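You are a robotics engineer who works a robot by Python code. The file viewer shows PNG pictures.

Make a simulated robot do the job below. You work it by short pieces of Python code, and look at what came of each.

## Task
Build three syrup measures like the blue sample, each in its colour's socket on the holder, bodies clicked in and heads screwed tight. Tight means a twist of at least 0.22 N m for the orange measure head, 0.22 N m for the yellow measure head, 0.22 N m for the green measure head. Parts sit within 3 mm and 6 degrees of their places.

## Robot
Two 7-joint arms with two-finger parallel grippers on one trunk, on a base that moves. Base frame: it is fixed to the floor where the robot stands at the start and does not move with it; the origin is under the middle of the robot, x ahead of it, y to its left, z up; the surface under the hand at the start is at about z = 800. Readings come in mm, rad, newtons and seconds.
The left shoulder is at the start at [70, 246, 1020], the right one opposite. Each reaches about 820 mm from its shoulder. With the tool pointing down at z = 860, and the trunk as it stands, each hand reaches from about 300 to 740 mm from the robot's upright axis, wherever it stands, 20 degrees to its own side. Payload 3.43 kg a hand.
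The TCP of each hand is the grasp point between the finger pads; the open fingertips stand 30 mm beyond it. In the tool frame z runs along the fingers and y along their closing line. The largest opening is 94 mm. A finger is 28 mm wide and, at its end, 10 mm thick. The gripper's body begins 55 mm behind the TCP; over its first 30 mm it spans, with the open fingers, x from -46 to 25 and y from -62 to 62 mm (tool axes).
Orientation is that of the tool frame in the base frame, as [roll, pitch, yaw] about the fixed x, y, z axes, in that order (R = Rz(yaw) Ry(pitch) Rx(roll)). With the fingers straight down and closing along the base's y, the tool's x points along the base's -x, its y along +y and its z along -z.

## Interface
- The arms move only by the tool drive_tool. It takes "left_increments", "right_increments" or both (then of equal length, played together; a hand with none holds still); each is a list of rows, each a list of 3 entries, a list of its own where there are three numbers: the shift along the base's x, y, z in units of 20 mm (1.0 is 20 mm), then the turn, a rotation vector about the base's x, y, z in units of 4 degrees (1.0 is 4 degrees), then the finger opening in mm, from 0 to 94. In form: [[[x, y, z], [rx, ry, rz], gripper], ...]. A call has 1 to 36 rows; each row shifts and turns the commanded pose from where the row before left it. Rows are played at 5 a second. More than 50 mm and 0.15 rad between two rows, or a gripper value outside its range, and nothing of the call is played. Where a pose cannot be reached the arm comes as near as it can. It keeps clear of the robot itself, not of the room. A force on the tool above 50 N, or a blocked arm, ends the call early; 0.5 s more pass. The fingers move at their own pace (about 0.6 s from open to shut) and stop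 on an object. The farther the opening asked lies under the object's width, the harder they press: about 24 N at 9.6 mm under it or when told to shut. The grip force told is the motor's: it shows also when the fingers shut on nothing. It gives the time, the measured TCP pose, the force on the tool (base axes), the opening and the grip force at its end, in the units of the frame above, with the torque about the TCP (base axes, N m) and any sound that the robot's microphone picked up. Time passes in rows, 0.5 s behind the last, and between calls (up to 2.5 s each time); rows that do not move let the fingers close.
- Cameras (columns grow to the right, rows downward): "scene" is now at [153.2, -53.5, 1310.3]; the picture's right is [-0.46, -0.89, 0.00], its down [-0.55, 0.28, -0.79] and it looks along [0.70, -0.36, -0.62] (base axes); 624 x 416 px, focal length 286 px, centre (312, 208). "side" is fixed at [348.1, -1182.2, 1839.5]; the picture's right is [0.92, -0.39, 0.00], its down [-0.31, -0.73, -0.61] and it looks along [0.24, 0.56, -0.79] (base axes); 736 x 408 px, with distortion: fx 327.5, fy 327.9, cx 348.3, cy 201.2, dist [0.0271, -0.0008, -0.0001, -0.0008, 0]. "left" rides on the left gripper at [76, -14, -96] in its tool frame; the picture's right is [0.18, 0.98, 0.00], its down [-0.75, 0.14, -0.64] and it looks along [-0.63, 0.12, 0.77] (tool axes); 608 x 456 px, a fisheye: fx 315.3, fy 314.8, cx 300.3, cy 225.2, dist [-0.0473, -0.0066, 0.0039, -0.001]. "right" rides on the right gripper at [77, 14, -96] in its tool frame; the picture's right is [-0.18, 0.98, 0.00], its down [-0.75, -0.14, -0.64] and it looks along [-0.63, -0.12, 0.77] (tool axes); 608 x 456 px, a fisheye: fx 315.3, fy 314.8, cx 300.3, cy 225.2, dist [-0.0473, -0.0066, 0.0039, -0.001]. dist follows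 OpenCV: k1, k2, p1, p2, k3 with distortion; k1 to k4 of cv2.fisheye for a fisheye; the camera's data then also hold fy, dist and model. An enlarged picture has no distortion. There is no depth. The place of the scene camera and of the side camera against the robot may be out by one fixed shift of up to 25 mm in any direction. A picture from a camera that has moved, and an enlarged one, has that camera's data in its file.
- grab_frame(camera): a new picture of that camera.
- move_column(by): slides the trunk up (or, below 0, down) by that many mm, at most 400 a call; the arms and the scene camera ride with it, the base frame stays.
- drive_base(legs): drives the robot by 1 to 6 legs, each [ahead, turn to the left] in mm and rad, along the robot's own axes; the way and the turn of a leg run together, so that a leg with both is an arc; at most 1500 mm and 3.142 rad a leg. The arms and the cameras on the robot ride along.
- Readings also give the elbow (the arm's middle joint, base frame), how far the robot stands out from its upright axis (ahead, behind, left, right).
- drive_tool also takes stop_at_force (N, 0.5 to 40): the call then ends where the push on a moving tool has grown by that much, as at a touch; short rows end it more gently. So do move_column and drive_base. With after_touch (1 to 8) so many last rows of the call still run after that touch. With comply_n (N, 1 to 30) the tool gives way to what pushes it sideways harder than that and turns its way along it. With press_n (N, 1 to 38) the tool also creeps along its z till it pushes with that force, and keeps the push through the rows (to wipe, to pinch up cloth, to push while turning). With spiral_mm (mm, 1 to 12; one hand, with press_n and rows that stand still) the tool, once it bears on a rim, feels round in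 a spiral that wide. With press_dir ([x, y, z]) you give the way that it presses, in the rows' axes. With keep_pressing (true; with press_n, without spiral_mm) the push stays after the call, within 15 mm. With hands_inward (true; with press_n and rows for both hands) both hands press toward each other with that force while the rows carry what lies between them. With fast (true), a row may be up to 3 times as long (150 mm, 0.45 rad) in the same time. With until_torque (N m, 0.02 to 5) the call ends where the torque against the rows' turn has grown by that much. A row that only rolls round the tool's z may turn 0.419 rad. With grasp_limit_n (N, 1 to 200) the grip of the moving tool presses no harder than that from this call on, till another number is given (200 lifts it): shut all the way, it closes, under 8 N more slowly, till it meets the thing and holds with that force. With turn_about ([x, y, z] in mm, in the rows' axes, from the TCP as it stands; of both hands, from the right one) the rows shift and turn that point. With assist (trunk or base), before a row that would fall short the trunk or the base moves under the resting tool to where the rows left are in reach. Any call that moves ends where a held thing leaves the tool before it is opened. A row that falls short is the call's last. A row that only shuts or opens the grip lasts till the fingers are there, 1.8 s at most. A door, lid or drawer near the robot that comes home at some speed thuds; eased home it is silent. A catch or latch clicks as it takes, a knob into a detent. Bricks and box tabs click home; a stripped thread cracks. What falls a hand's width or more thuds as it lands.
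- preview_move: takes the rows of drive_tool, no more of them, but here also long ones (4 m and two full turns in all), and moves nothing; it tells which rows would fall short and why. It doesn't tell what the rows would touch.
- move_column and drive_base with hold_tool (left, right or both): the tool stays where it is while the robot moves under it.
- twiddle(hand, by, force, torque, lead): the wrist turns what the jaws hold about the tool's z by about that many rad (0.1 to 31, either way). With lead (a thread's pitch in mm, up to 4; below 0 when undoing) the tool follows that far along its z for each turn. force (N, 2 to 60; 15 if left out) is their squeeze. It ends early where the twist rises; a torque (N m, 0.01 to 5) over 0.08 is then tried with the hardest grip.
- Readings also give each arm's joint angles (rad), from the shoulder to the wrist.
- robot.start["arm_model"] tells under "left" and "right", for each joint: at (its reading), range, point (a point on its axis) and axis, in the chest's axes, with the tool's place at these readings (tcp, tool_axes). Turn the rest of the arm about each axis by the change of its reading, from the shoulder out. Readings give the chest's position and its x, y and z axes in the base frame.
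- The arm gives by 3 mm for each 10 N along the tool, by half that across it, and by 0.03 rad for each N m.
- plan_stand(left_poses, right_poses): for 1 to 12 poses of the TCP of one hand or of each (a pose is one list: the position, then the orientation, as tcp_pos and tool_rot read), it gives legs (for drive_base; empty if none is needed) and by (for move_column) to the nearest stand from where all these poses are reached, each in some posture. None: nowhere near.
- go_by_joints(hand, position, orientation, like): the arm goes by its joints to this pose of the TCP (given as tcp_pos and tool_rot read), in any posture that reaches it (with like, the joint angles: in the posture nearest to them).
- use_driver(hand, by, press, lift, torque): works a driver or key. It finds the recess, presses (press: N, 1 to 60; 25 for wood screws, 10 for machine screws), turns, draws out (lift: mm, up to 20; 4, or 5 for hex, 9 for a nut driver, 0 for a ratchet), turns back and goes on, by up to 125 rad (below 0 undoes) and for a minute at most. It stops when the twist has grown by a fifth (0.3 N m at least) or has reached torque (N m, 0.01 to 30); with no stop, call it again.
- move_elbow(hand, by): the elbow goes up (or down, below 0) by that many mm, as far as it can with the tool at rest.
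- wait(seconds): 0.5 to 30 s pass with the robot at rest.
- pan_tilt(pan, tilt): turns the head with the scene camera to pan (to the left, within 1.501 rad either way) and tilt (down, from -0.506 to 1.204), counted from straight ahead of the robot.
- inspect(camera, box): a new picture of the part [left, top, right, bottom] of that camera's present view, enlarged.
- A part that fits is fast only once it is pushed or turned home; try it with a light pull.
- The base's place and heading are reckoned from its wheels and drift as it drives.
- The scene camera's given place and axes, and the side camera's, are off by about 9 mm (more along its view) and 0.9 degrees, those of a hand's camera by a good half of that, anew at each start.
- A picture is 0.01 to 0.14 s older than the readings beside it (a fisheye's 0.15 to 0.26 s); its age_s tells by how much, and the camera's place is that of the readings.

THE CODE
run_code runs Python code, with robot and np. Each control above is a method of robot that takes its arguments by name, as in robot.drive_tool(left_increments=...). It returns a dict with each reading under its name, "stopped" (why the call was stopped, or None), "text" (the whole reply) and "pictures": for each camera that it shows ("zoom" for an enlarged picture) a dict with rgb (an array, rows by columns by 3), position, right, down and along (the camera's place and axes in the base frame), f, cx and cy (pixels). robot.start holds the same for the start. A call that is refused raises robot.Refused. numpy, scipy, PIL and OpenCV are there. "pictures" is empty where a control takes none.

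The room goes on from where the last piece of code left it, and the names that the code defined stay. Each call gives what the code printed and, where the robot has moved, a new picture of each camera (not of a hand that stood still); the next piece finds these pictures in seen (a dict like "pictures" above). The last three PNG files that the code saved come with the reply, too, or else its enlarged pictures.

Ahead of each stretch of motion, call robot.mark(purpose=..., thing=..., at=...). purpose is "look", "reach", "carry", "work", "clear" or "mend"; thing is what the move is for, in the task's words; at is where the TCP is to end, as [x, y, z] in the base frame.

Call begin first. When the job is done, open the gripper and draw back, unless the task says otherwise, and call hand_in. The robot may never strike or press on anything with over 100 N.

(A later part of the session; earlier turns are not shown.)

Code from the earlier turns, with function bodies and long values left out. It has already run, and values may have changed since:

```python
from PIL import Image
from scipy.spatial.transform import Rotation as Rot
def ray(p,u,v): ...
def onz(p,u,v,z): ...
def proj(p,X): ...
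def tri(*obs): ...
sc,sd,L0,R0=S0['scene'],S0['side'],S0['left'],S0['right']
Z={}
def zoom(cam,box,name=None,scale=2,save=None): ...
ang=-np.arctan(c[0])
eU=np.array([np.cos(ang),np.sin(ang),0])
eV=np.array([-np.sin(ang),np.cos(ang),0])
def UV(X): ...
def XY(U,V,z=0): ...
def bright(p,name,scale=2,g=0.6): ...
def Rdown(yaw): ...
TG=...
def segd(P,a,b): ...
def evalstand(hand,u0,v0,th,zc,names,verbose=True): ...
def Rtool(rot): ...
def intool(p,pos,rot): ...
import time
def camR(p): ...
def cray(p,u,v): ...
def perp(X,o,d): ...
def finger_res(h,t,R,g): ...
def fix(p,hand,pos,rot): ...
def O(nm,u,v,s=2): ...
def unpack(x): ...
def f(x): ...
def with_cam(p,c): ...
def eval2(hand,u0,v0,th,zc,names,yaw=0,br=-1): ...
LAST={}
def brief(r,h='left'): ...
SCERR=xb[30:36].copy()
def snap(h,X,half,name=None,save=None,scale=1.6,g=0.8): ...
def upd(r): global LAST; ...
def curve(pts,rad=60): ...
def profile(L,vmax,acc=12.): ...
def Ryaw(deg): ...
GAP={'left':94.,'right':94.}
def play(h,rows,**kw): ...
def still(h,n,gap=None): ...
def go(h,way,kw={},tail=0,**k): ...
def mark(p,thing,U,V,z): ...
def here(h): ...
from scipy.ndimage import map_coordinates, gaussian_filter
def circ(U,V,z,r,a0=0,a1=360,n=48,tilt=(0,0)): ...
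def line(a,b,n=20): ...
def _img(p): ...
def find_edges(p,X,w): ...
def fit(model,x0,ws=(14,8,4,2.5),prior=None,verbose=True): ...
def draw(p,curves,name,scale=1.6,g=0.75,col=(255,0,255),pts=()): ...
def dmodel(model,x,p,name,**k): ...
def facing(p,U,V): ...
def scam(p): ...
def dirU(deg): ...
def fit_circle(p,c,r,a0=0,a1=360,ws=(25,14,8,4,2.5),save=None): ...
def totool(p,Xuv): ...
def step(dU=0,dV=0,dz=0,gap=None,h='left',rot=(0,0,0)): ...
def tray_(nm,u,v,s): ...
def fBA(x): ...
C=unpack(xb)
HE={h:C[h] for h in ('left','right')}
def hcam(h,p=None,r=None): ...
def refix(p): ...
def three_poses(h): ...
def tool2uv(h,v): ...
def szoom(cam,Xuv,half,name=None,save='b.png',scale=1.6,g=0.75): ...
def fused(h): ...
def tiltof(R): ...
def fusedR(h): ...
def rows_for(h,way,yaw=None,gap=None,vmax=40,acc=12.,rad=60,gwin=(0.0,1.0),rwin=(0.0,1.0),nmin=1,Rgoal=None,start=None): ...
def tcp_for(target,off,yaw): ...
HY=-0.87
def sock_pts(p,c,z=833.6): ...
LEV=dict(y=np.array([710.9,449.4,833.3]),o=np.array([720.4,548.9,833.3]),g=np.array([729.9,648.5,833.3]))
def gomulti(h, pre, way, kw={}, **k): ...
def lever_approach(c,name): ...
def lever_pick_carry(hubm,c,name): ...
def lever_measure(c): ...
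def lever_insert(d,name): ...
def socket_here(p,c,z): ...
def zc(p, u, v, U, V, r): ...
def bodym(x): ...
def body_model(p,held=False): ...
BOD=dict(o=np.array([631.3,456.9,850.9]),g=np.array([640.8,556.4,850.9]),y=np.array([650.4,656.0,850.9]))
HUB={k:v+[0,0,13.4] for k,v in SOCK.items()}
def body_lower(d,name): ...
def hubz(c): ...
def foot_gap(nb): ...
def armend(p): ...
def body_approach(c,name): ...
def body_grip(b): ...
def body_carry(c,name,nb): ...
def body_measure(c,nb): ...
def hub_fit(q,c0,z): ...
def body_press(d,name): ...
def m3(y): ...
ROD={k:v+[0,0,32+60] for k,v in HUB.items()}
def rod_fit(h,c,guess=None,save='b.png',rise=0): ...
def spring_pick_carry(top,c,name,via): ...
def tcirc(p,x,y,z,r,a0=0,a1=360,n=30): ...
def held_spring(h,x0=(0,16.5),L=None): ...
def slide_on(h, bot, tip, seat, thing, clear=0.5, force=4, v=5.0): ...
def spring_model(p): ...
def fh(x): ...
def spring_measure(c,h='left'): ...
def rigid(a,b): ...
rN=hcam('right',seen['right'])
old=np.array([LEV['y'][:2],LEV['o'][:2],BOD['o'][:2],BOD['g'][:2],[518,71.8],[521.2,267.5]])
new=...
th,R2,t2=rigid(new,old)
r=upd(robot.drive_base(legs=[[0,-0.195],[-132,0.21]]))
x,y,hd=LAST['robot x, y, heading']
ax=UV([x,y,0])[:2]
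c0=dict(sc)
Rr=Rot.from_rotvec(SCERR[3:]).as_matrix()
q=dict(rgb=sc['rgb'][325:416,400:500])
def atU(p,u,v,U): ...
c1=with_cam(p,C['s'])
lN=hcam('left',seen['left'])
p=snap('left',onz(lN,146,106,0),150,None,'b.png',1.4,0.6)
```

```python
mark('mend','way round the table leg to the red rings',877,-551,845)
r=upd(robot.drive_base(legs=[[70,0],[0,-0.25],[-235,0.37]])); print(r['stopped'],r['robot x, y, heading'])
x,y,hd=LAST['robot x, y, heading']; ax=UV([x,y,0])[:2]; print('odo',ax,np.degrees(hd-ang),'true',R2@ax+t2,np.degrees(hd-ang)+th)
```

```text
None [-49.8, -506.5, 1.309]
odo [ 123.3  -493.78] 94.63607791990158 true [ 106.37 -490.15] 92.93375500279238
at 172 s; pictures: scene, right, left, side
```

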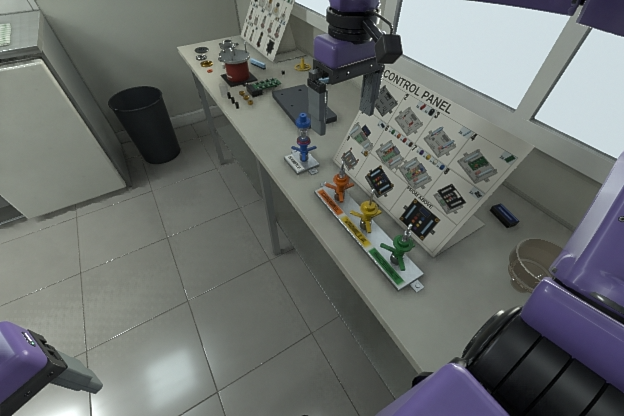

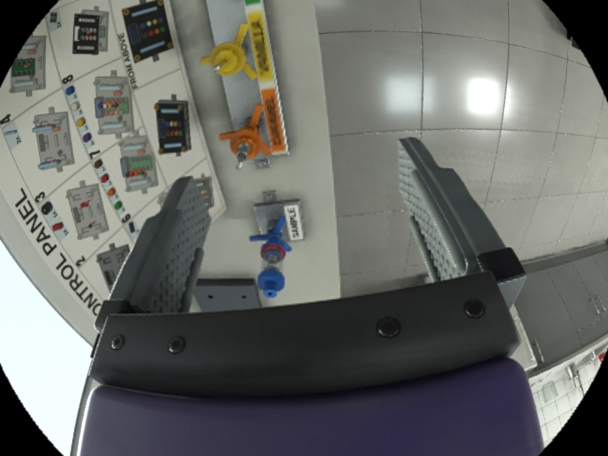

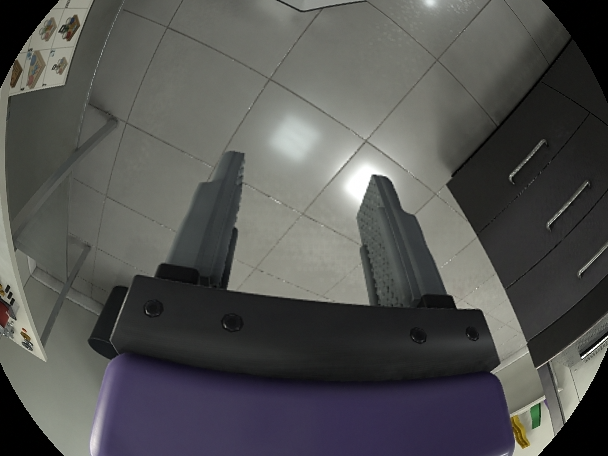

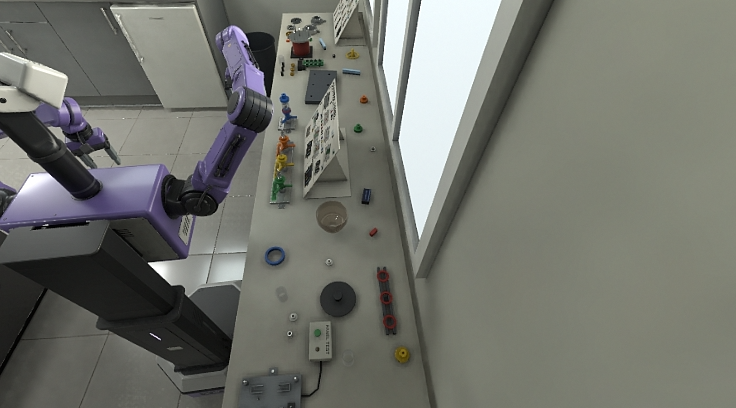

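```python
rN=hcam('right',seen['right'])
def toodo(P): return np.r_[R2.T@(np.array(P[:2],float)-t2),P[2]]
new=[]
for c in 'oy':
    x_,tip,im=rod_fit('right',c,guess=toodo(ROD[c]),save=c+'.png'); new.append(x_[:2])
new+= [UV(onz(rN,270,292,963))[:2]]
old=np.array([HUB['o'][:2],HUB['y'][:2],[521.2,267.5]]); new=np.array(new)
th,R2,t2=rigid(new,old); print(th,t2,(new@R2.T+t2-old))
x,y,hd=LAST['robot x, y, heading']; ax=UV([x,y,0])[:2]; tp=R2@ax+t2; print('odo',ax,np.degrees(hd-ang),'true',tp,np.degrees(hd-ang)+th)
TG.update(yh=(902,-795,835),yhH=(902,-795,900),r1=(876,-551,845),r3=(878,-701,845),p2=(579,-663,836),soH=(518,72,985))
for t_ in (64,68,72):
    print(t_); eval2('right',tp[0],tp[1],t_,1090,['so','soH','sy','sg','p1','p2','sp1','t2','yh','r1','r3'],yaw=90,br=1)
```

```text
flange [523.86  92.48 846.07] lean deg [-2.77  2.01] tip [520.96  94.59 906.19]
flange [517.9  -27.7  877.26] lean deg [ 0.95 -4.06] tip [518.89 -31.97 937.38]
-2.5312823922532988 [-3.15  8.92] [[ 5.98  6.27]
 [-3.68  1.47]
 [-2.29 -7.74]]
odo [ 123.3  -493.78] 94.63607791990158 true [  98.22 -489.83] 92.10479552764828
64
   so None 630
   soH None 635
   sy [0, 90] [ 2.35 -0.09  0.09  1.38  2.83  1.13  2.51] 219 520
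   sg [10, 90] [2.64 0.13 0.13 1.9  2.65 0.89 2.69] 220 412
   p1 [-90, 10] [ 2.94  0.56 -0.88  2.15  2.61  0.52  1.93] 291 350
   p2 [-90, -20] [ 2.79  0.43 -1.54  2.45 -2.3   0.48  0.1 ] 457 270
   sp1 [-90, -20] [ 2.86  0.49 -1.71  2.41 -2.38  0.51  0.01] 486 283
   t2 [-90, -30] [ 2.7   0.82 -1.68  1.64 -2.7   1.01  0.25] 448 471
   yh [-90, -40] [ 2.15  1.31 -1.26  0.6  -2.83  1.49  0.51] 447 614
   r1 [-90, 20] [ 2.75  0.92 -0.88  1.33  2.64  1.01  1.4 ] 370 529
   r3 [-90, 0] [ 2.89  1.03 -1.28  1.15  2.84  1.1   0.97] 461 556
68
   so [-60, 90] [ 1.93 -0.1   0.04  0.62  2.68  1.56  2.41] 218 612
   soH [-90, 90] [ 1.99 -0.1   0.05  0.53  2.6   1.76  2.32] 251 618
   sy [0, 90] [ 2.4  -0.03  0.04  1.48  2.85  1.08  2.52] 219 502
   sg [10, 90] [2.69 0.17 0.05 1.98 2.66 0.85 2.7 ] 220 394
   p1 [-90, -10] [ 2.7   0.4  -1.01  2.17 -2.86  0.51  1.21] 291 345
   p2 [-90, -20] [ 2.85  0.48 -1.68  2.43 -2.33  0.49  0.06] 453 277
   sp1 [-90, -20] [ 2.94  0.53 -1.85  2.37 -2.41  0.53 -0.02] 481 292
   t2 [-90, -30] [ 2.81  0.88 -1.83  1.6  -2.71  1.03  0.23] 441 479
   yh [-90, -40] [ 2.43  1.43 -1.55  0.51 -2.86  1.53  0.5 ] 445 619
   r1 [-90, 10] [ 2.89  0.94 -1.05  1.34  2.64  1.01  1.37] 367 527
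   r3 [-90, -30] [ 2.47  1.02 -1.4   1.13 -2.86  1.21  0.61] 386 559
72
   so [-50, 90] [ 2.04 -0.03  0.02  0.83  2.73  1.43  2.45] 218 595
   soH [-60, 90] [ 2.13 -0.03  0.02  0.77  2.66  1.62  2.38] 251 601
   sy [-30, 90] [2.45 0.15 0.09 1.57 2.64 1.05 2.66] 219 485
   sg [-20, 90] [ 2.75  0.21 -0.04  2.04  2.66  0.82  2.7 ] 220 378
   p1 [-90, -10] [ 2.76  0.44 -1.13  2.18 -2.86  0.51  1.15] 291 343
   p2 [-90, -20] [ 2.92  0.53 -1.83  2.4  -2.36  0.51  0.04] 448 285
   sp1 [-90, -30] [ 2.83  0.63 -1.94  2.33 -2.25  0.69 -0.25] 434 303
   t2 [-90, -30] [ 2.95  0.93 -2.    1.55 -2.73  1.05  0.21] 434 488
   yh [-90, 90] [-0.85  1.33 -0.7   0.1  -0.58  1.83  0.5 ] 463 626
   r1 [-90, -30] [ 2.35  0.8  -1.22  1.33 -2.79  1.11  0.81] 301 527
   r3 [-90, -40] [ 2.4   1.09 -1.52  1.09 -2.7   1.29  0.48] 356 564
at 172 s; pictures: o.png, y.png
```

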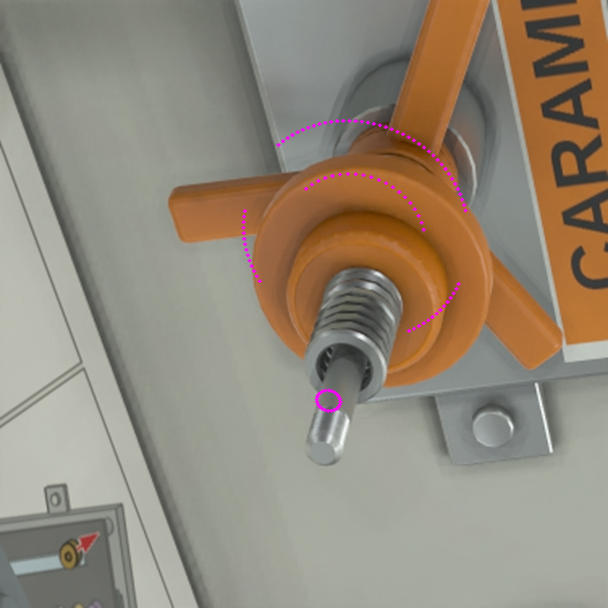

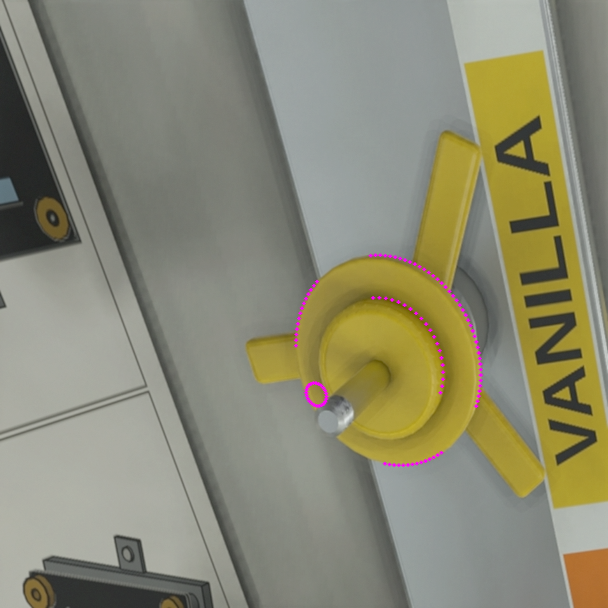

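```python
def gradimg(p):
    if '_g' not in p:
        G=[np.gradient(gaussian_filter(c,1.2)) for c in _img(p)]
        p['_g']=G
    return p['_g']
def escore(curves):
    tot=0
    for p,X in curves:
        uv=proj(p,X); tg=np.gradient(uv,axis=0); tg/=np.linalg.norm(tg,axis=1)[:,None]+1e-9
        g=sum((map_coordinates(gy,[uv[:,1]-.5,uv[:,0]-.5],order=1)*-tg[:,0]+map_coordinates(gx,[uv[:,1]-.5,uv[:,0]-.5],order=1)*tg[:,1])**2 for gy,gx in gradimg(p))
        tot+=np.minimum(np.sqrt(g),3.5).sum()
    return tot
def coarse(m,x0,R=6,stepmm=0.5,dz=(0,)):
    best=(-1,None); x0=np.array(x0,float)
    for z in dz:
        for du in np.arange(-R,R+.01,stepmm):
            for dv in np.arange(-R,R+.01,stepmm):
                x=x0.copy(); x[0]+=du; x[1]+=dv
                if z: x[2]+=z
                s=escore(m(x))
                if s>best[0]: best=(s,x)
    return best[1]
def rod_fit(h,c,guess=None,save='b.png',R=5,model=None):
    b=(ROD[c] if guess is None else guess)-[0,0,60.12]
    p=snap(h,XY(*(b+[0,0,28])),46); m=(model or body_model)(p)
    b=coarse(m,b,R)
    x=fit(m,np.r_[b,0,0],ws=(8,5,3),prior=lambda x:[x[3]/0.02,x[4]/0.02],verbose=False)
    tip=x[:3]+60.12*np.array([x[3],x[4],1]); print('flange',x[:3],'lean deg',np.degrees(x[3:]),'tip',tip)
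    globals()['pr']=p
    return x,tip,dmodel(m,x,p,save,scale=1.0)
t0=time.time(); new=[];ims=[]
for c,g in (('o',[517.5,84,939.5]),('y',[520,-30,939.5])):
    x_,tip,im=rod_fit('right',c,guess=np.array(g),save=None,R=8); new.append(x_[:2]); ims.append(im)
Image.fromarray(np.hstack(ims)).save('a.png'); print(time.time()-t0)
new+= [UV(onz(rN,270,292,963))[:2]]
old=np.array([HUB['o'][:2],HUB['y'][:2],[521.2,267.5]]); new=np.array(new)
th,R2,t2=rigid(new,old); print(th,t2,(new@R2.T+t2-old))
x,y,hd=LAST['robot x, y, heading']; ax=UV([x,y,0])[:2]; tp=R2@ax+t2; print('odo',ax,np.degrees(hd-ang),'true',tp,np.degrees(hd-ang)+th)
```

```text
flange [515.8   87.37 876.49] lean deg [0.14 0.47] tip [515.95  87.87 936.61]
flange [517.84 -27.54 877.2 ] lean deg [0.16 0.39] tip [518.   -27.14 937.32]
11.329263925552368
-2.257890717047667 [0.05 7.97] [[ 0.59  3.05]
 [-0.3   3.15]
 [-0.29 -6.2 ]]
odo [ 123.3  -493.78] 94.63607791990158 true [ 103.8  -490.29] 92.37818720285391
at 172 s; pictures: a.png
```

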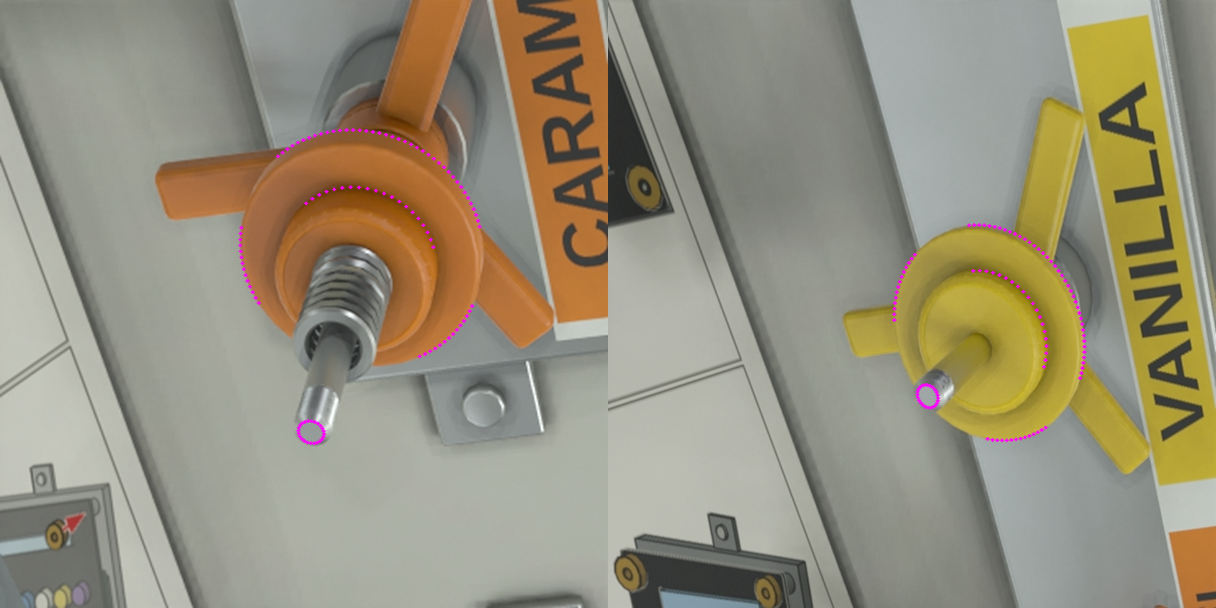

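```python
O_=np.zeros(3)
def UV(X): X=np.array(X,float)-O_; return np.array([X@eU,X@eV,X[2]])
def XY(U,V,z=0): return O_+U*eU+V*eV+np.array([0,0,z])
def XYd(U,V,z=0): return U*eU+V*eV+np.array([0,0,z])
def circ(U,V,z,r,a0=0,a1=360,n=48,tilt=(0,0)):
    t=np.radians(np.linspace(a0,a1,n,endpoint=(a1-a0)<360)); du=r*np.cos(t); dv=r*np.sin(t)
    return O_+(U+du)[:,None]*eU+(V+dv)[:,None]*eV+np.outer(z-du*tilt[0]-dv*tilt[1],[0,0,1.])
def step(dU=0,dV=0,dz=0,gap=None,h='left',rot=(0,0,0)):
    d=XYd(dU,dV,dz)/20; return [[float(a) for a in d],[float(a)/4 for a in rot],float(GAP[h] if gap is None else gap)]
def zc(p,u,v,U,V,r):
    o,d=ray(p,u,v); d=UV(o+d)-UV(o); o=UV(o); a=d[0]**2+d[1]**2; b=(o[0]-U)*d[0]+(o[1]-V)*d[1]; c=(o[0]-U)**2+(o[1]-V)**2-r*r
    t=(-b-np.sqrt(max(b*b-a*c,0)))/a; return o[2]+t*d[2]
def rebase(new,old):
    # new: points as measured in the present table frame, old: where they are known to be
    global ang,eU,eV,O_
    th,R2,t2=rigid(np.array(new,float),np.array(old,float)); o=-R2.T@t2
    O_=XY(o[0],o[1],0); ang=ang-np.radians(th); eU=np.array([np.cos(ang),np.sin(ang),0]); eV=np.array([-np.sin(ang),np.cos(ang),0])
    print('rebased by',round(th,2),t2,'residual',(np.array(new)@R2.T+t2-np.array(old)).round(1).tolist())
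def base_pose():
    x,y,hd=LAST['robot x, y, heading']; return UV([x,y,0])[:2],np.degrees(hd-ang)
rebase(new[:2],old[:2]); print(base_pose())
mark('reach','red ring',876,-551,845)
r=upd(robot.drive_base(legs=[[0,-0.40]])); print(r['stopped'],base_pose()); brief(r,'right')
rN=hcam('right',seen['right'])
for c in 'gy': print(c,proj(rN,XY(*ROD[c])))
```

```text
rebased by -1.81 [-0.01  0.84] residual [[-0.0, -0.0], [0.0, 0.0]]
(array([ 107.62, -496.59]), np.float64(92.8238806045951))
None (array([ 106.85, -494.21]), np.float64(69.56179412228369))
stopped: None | t 173.6 | UV [ 603.11 -182.03 1148.  ] rot [3.141, -0.003, -2.239] F [-0.1, 0.5, 0.3] T [0.0, -0.02, 0.02] gap 94.1 grip 0.0 q [2.96, 0.698, 0.286, 1.651, 1.845, 1.836, 2.834] chest 1114.5
g [387.41  66.1 ]
y [425.7 156.1]
at 174 s; pictures: scene, right, left, side
```

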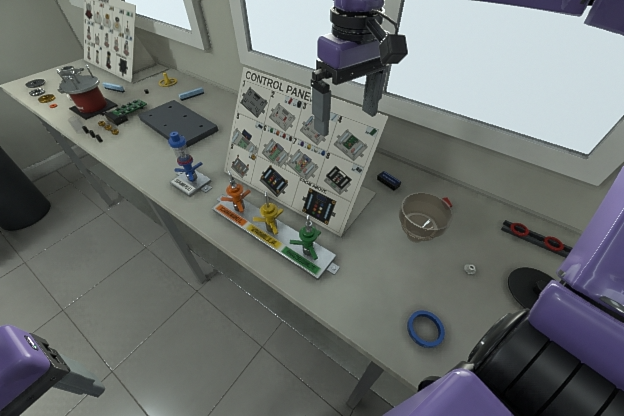

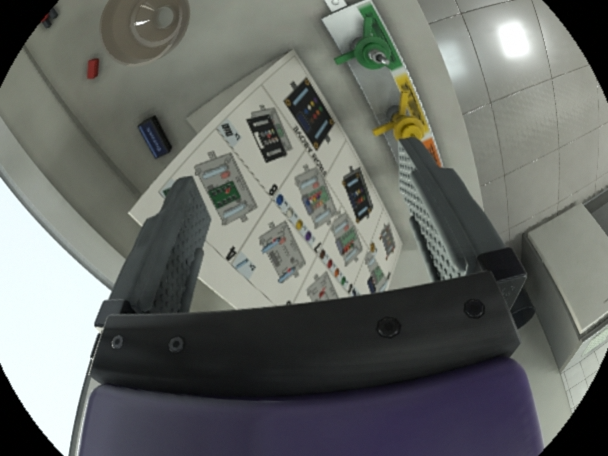

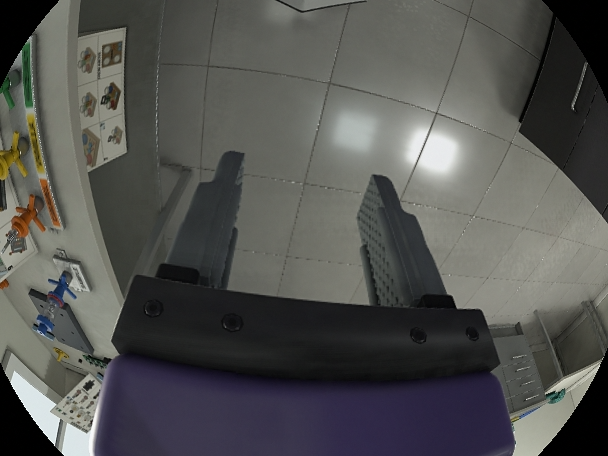

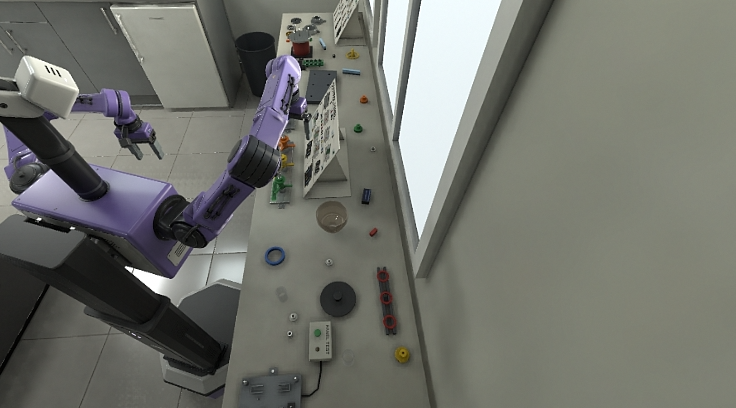

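```python
RY=90+HY
rows=rows_for('right',[(760,-440,1090),(876,-551,990),(876,-551,892)],yaw=RY,gap=56,vmax=42,rad=100)
print(robot.preview_move(right_increments=rows)['text'])
mark('reach','red ring',876,-551,845)
play('right',rows); print(UV(LAST['right_elbow']))
snap('right',XY(876,-551,813),36,'r1_a','a.png'); snap('right',XY(877,-626,813),36,'r2_a','b.png',1.0);
```

```text
right hand would fall short: row 5, 6, 7, 8, 9, 10, 11, 12, 13 (row 5: joint 1, 6 at its end (1 is at the shoulder); short by 6.0 mm and 0.0 rad; another posture of the arm reaches the last pose; with assist the robot looks for a place from which the rows are in reach)
stopped: None | t 175.1 | UV [ 675.41 -297.44 1121.3 ] rot [-3.141, 0.001, -2.156] F [-0.2, -0.1, -0.3] T [0.0, -0.04, 0.02] gap 84.7 grip 0.1 q [2.981, 1.504, 0.691, 1.833, 0.508, 2.85, 2.119] chest 1113.6
    ['right hand out of reach, approached as far as the arm can: row 5 (row 5: joint 1, 6 at its end (1 is at the shoulder); short by 6.0 mm and 0.0 rad)', "right joints allow a turn about the tool's z of: [0.873, -5.061]", 'stops so far: 2']
[ 642.02 -590.52 1148.  ]
at 175 s; pictures: scene, right, side, a.png, b.png
```

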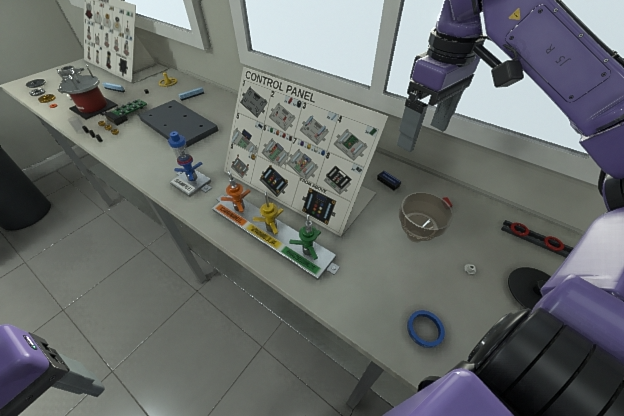

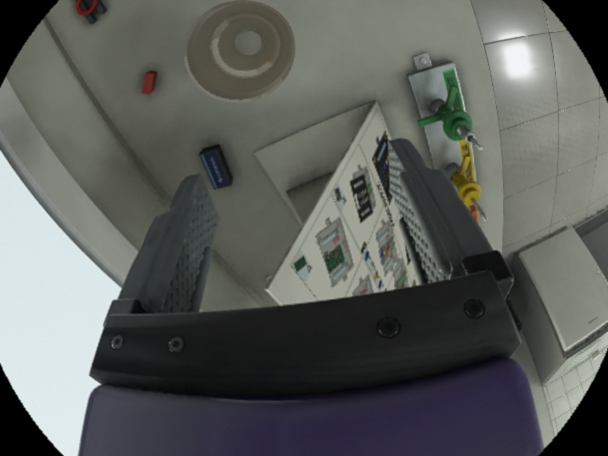

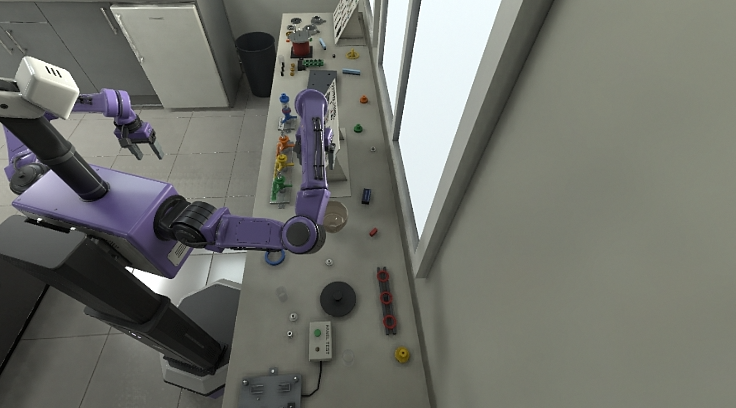

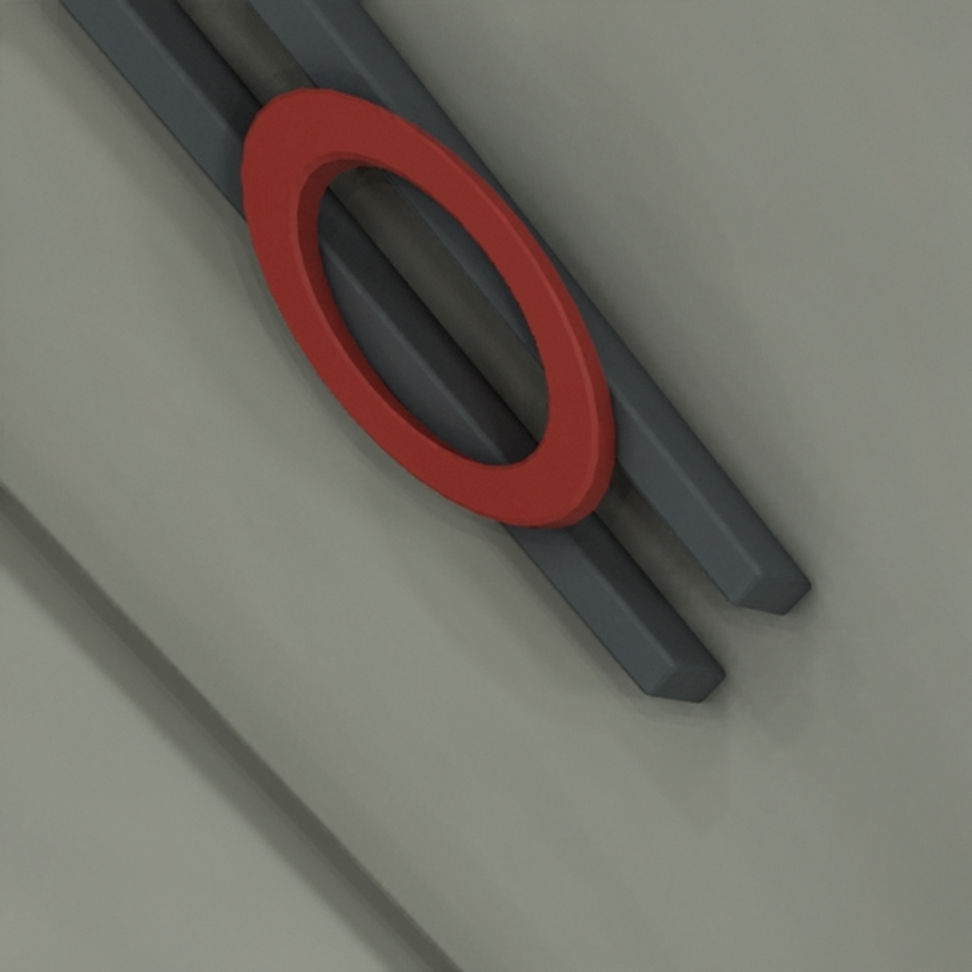

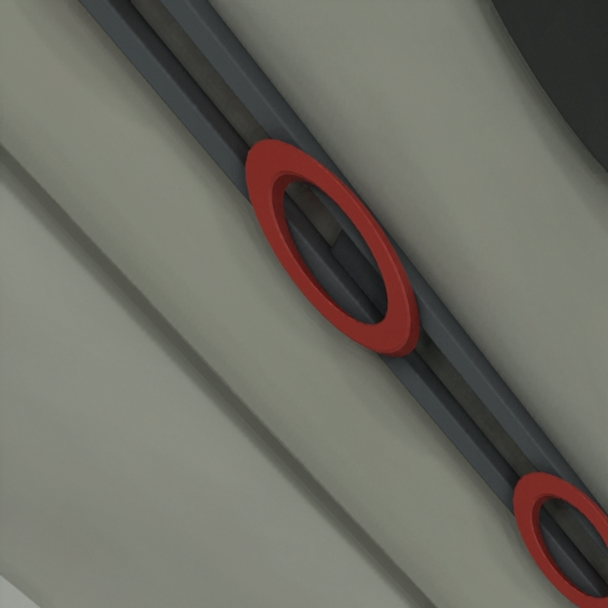

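```python
def pv(h,rows):
    t=robot.preview_move(**{h+'_increments':rows})['text']; return t
for way in ([(705,-345,1030),(876,-551,970),(876,-551,892)],[(690,-320,1000),(876,-551,960),(876,-551,892)],[(780,-380,1020),(876,-551,960),(876,-551,892)]):
    rows=rows_for('right',way,yaw=RY,gap=56,vmax=42,rad=80); print(way,len(rows),pv('right',rows))
```

```text
[(705, -345, 1030), (876, -551, 970), (876, -551, 892)] 14 right hand would fall short: row 2, 3, 4, 5, 6, 7, 8, 9, 10, 11 (row 2: joint 1, 6 at its end (1 is at the shoulder); short by 20.0 mm and 0.017 rad; another posture of the arm reaches the last pose; with assist the robot looks for a place from which the rows are in reach)
[(690, -320, 1000), (876, -551, 960), (876, -551, 892)] 14 every row is in reach
[(780, -380, 1020), (876, -551, 960), (876, -551, 892)] 14 right hand would fall short: row 1, 2, 3, 4, 5, 6, 7, 8, 9, 10, 11 (row 1: joint 1, 6 at its end (1 is at the shoulder); short by 5.0 mm and 0.0 rad; another posture of the arm reaches the last pose; with assist the robot looks for a place from which the rows are in reach)
at 175 s; pictures: scene, side
```

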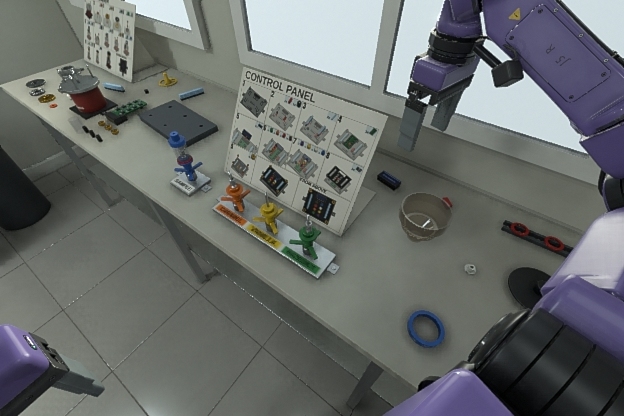

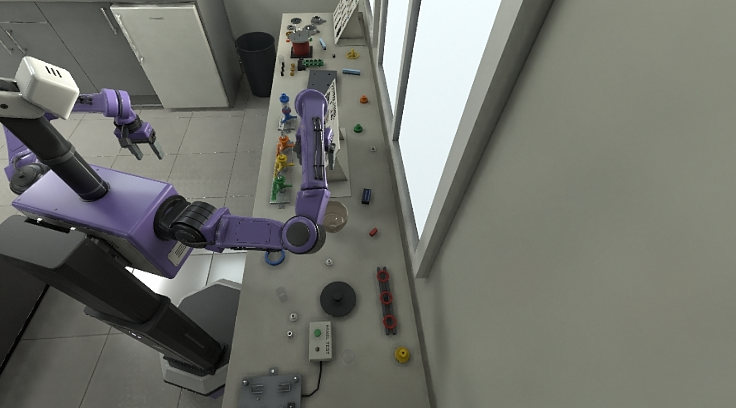

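```python
rN=hcam('right',robot.grab_frame(camera='right')['pictures']['right']); sN=robot.grab_frame(camera='scene')['pictures']['scene']
X,e=tri((rN,241,50),(sN,424,210)); print('bowl rim',UV(X),e)
def go(h,way,kw={},tail=0,pre=(),**k):
    pre=list(pre); d=sum((np.array(r[0])*20 for r in pre),np.zeros(3)); g0=GAP[h]
    if pre: GAP[h]=pre[-1][2]
    rows=pre+rows_for(h,way,start=np.array(LAST[h+'_tcp_pos'])+d,**k); GAP[h]=g0
    rows+=still(h,tail,rows[-1][2]); t=pv(h,rows)
    assert 'every row is in reach' in t,t
    r=play(h,rows,**kw); print('   elbow',UV(r[h+'_elbow'])); return r
assert UV(X)[2]<920
mark('reach','red ring',876,-551,845)
go('right',[(690,-320,1000),(876,-551,960),(876,-551,892)],yaw=RY,gap=56,vmax=42,rad=80)
snap('right',XY(876,-551,813),36,'r1_a','a.png'); snap('right',XY(877,-626,813),36,'r2_a','b.png',1.0);
```

```text
bowl rim [ 710.23 -353.78  888.62] [0.48 0.48]
stopped: None | t 178.4 | UV [ 874.98 -553.54  892.3 ] rot [3.139, 0.002, -1.902] F [0.3, -0.6, 0.0] T [0.01, 0.03, 0.01] gap 55.7 grip 0.0 q [2.278, 2.126, 1.23, 1.412, 0.377, 2.231, 1.318] chest 1114.6
    ["right joints allow a turn about the tool's z of: [2.443, -4.538]", 'stops so far: 2']
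   elbow [ 577.17 -692.99 1022.1 ]
at 178 s; pictures: scene, right, side, a.png, b.png
```

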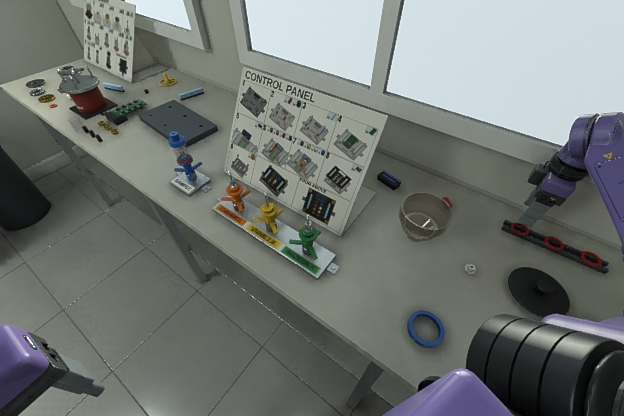

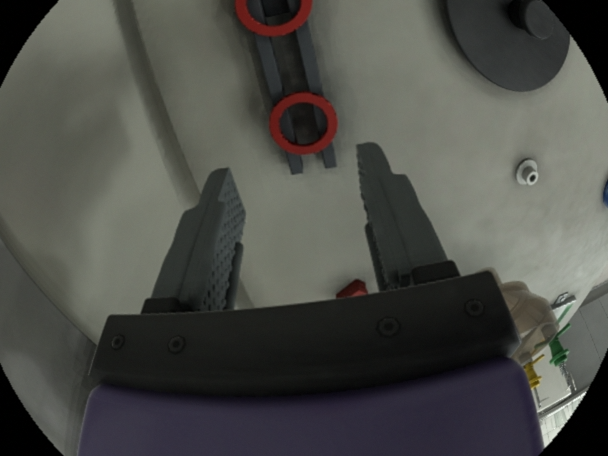

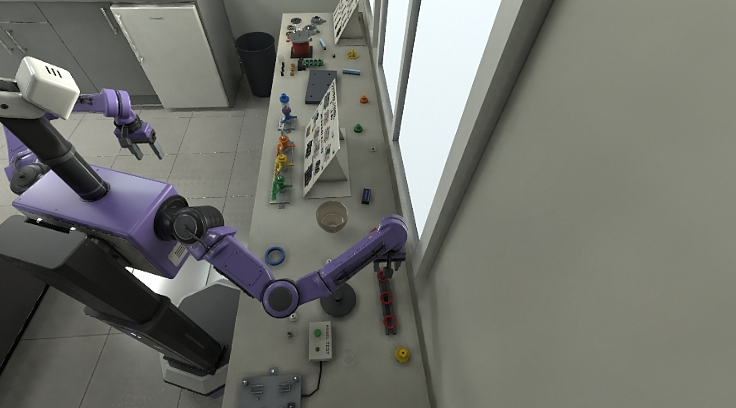

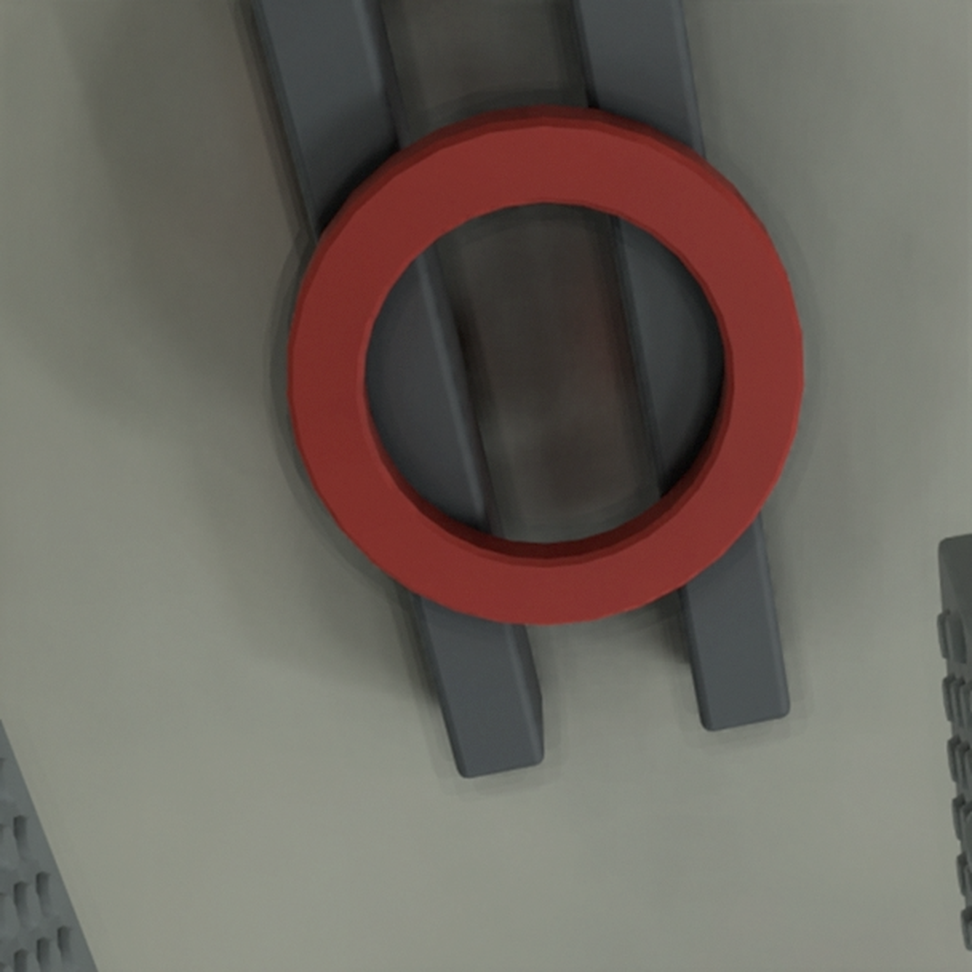

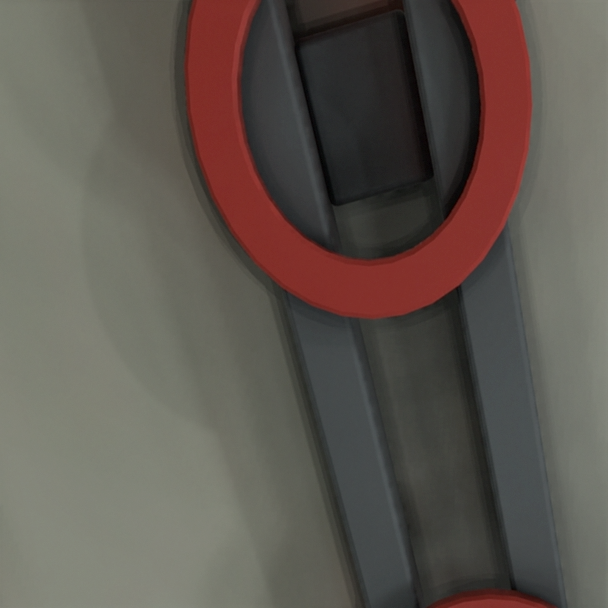

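```python
p1,p2=Z['r1_a'],Z['r2_a']
def ringc(p,u,v,z,ro,ri,t,full=True):
    a=facing(p,u,v)
    if full: return [(p,circ(u,v,z-0.3,ro,a+100,a+260,40)),(p,circ(u,v,z-t+0.3,ro,a-70,a+70,36)),(p,circ(u,v,z-0.3,ri,a-70,a+70,30)),(p,circ(u,v,z-t+0.3,ri,a+110,a+250,30))]
    return [(p,circ(u,v,z-0.3,ro,20,160,40)),(p,circ(u,v,z-0.3,ri,20,160,30))]
c=UV(onz(p1,546/1.6,374/1.6,814)); print(c,np.linalg.norm(onz(p1,288/1.6,380/1.6,814)-onz(p1,804/1.6,360/1.6,814))/2,np.linalg.norm(onz(p1,365/1.6,380/1.6,814)-onz(p1,728/1.6,360/1.6,814))/2)
m=lambda x:ringc(p1,x[0],x[1],814,x[2],x[3],x[4])
xa=fit(m,[c[0],c[1],19.2,13.5,3],ws=(8,5,3)); 
m2=lambda x:ringc(p2,x[0],x[1],814,xa[2],xa[3],xa[4],False)
c2=UV(onz(p2,360,110,814)); xb_=fit(m2,c2[:2],ws=(25,14,8,4)); print(np.linalg.norm(xa[:2]-xb_), UV(p1['position']))
Image.fromarray(np.hstack([dmodel(m,xa,p1,None,scale=1),dmodel(m2,xb_,p2,None,scale=1)])).save('a.png')
pa=zoom('right',[190,150,270,230],'R_g1'); pb=zoom('right',[335,125,415,205],'R_g2')
Image.fromarray(np.hstack([draw(pa,[],None,1.2),draw(pb,[],None,1.2)])).save('b.png')
```

```text
[ 869.02 -562.6   814.  ] 19.772448410283317 13.917814096974885
fit [ 869.29 -561.22   19.93   14.01    3.54] med res 0.16
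fit [ 869.6  -636.21] med res 0.29
74.99121914200516 [ 859.46 -629.11  984.73]
at 178 s; pictures: a.png, b.png
```

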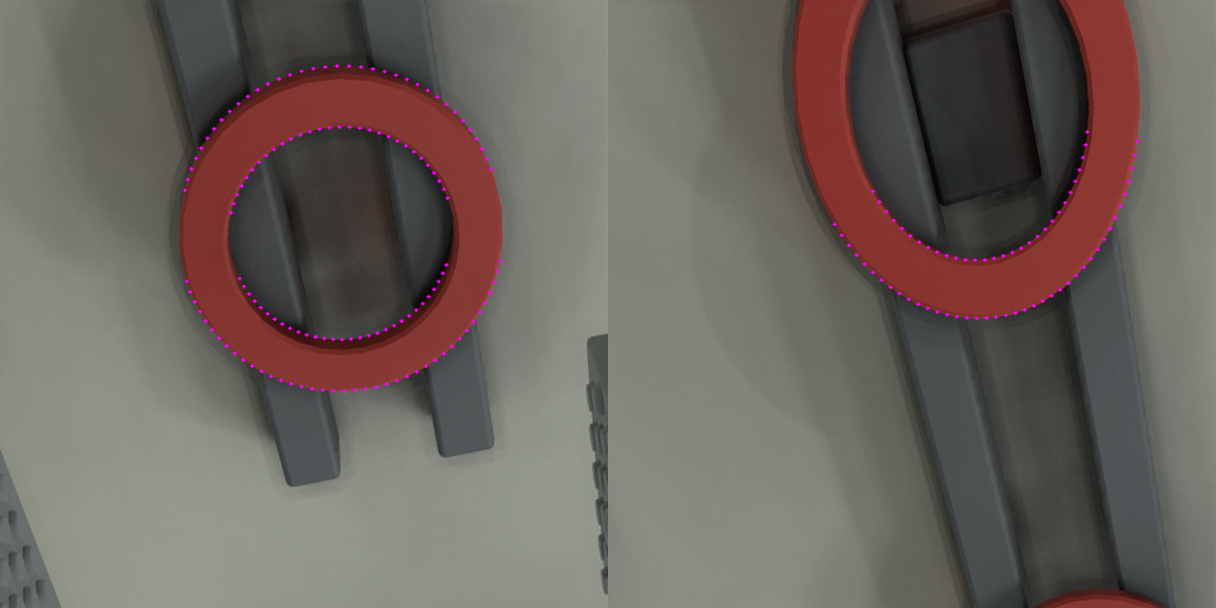

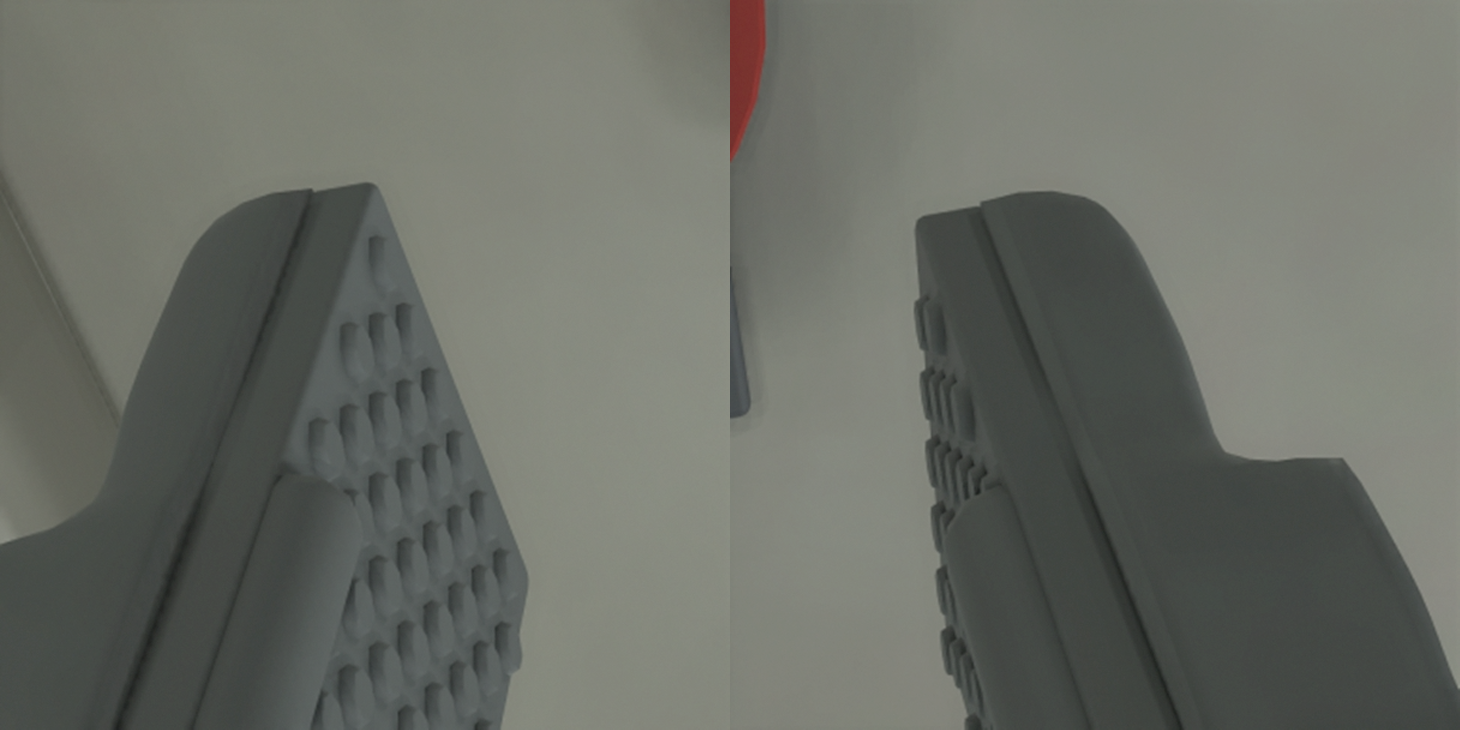

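```python
t,R=HE['right']
for nm,u,v in (('R_g1',376,181),('R_g1',528,578),('R_g2',185,218)):
    d=R@cray(Z[nm],u/1.2,v/1.2); print(t+d*(30-t[2])/d[2],55.7/2+0.8)
RING=dict(r1=np.array([869.3,-561.1,813.7]),r2=np.array([869.6,-636.2,813.7]),r3=np.array([869.9,-711.3,813.7]))
def held_ring(z0=25):
    h='right'; c=tool2uv(h,[0,0,z0]); p=snap(h,XY(*c),30)
    def m(x):
        tl=x[3]
        def T(r,dz,a0,a1,n=24):
            t=np.radians(np.linspace(a0,a1,n)); Q=np.stack([x[0]+r*np.cos(t),x[1]+r*np.sin(t),x[2]+dz+tl*r*np.cos(t)],1); return (p,p['tcp']+Q@Rtool(p['rot']).T)
        return [T(19.97,3.25,-50,50),T(14.03,0.3,-60,60),T(14.03,3.25,130,215),T(19.97,0.3,140,205)]
    x=fit(m,[0,0,z0,0],ws=(25,14,8,4,2.5),prior=lambda x:[x[3]/0.01]); return x,dmodel(m,x,p,None,scale=1.0)
def ring_grip(c):
    g=tcp_for(c,[0,0,25],RY)
    rows=rows_for('right',[g+[0,0,18],g],gap=48,vmax=14,acc=7,rad=12)+[step(gap=g_,h='right') for g_ in (44,40,35.5,35.5)]
    play('right',rows); assert 37<LAST['right_finger_gap']<42
    x,im=held_ring(); Image.fromarray(im).save('a.png'); return x
mark('reach','red ring',*(RING['r1']+[0,0,25]))
x=ring_grip(RING['r1']); print(UV(LAST['right_elbow']))
```

```text
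[ 13.98 -28.49  30.  ] 28.650000000000002
[-13.05 -28.45  30.  ] 28.650000000000002
[14.12 28.63 30.  ] 28.650000000000002
stopped: None | t 180.9 | UV [ 869.38 -559.65  837.7 ] rot [3.14, 0.0, -1.896] F [-0.7, 0.7, 0.3] T [0.01, -0.02, -0.01] gap 39.9 grip 8.8 q [2.365, 2.204, 1.108, 1.403, 0.382, 2.105, 1.358] chest 1114.6
    ["right joints allow a turn about the tool's z of: [2.269, -4.712]", 'stops so far: 2']
fit [ 1.26 -0.14 22.65  0.  ] med res 0.62
[ 564.39 -692.79  997.9 ]
at 181 s; pictures: scene, right, side, a.png
```

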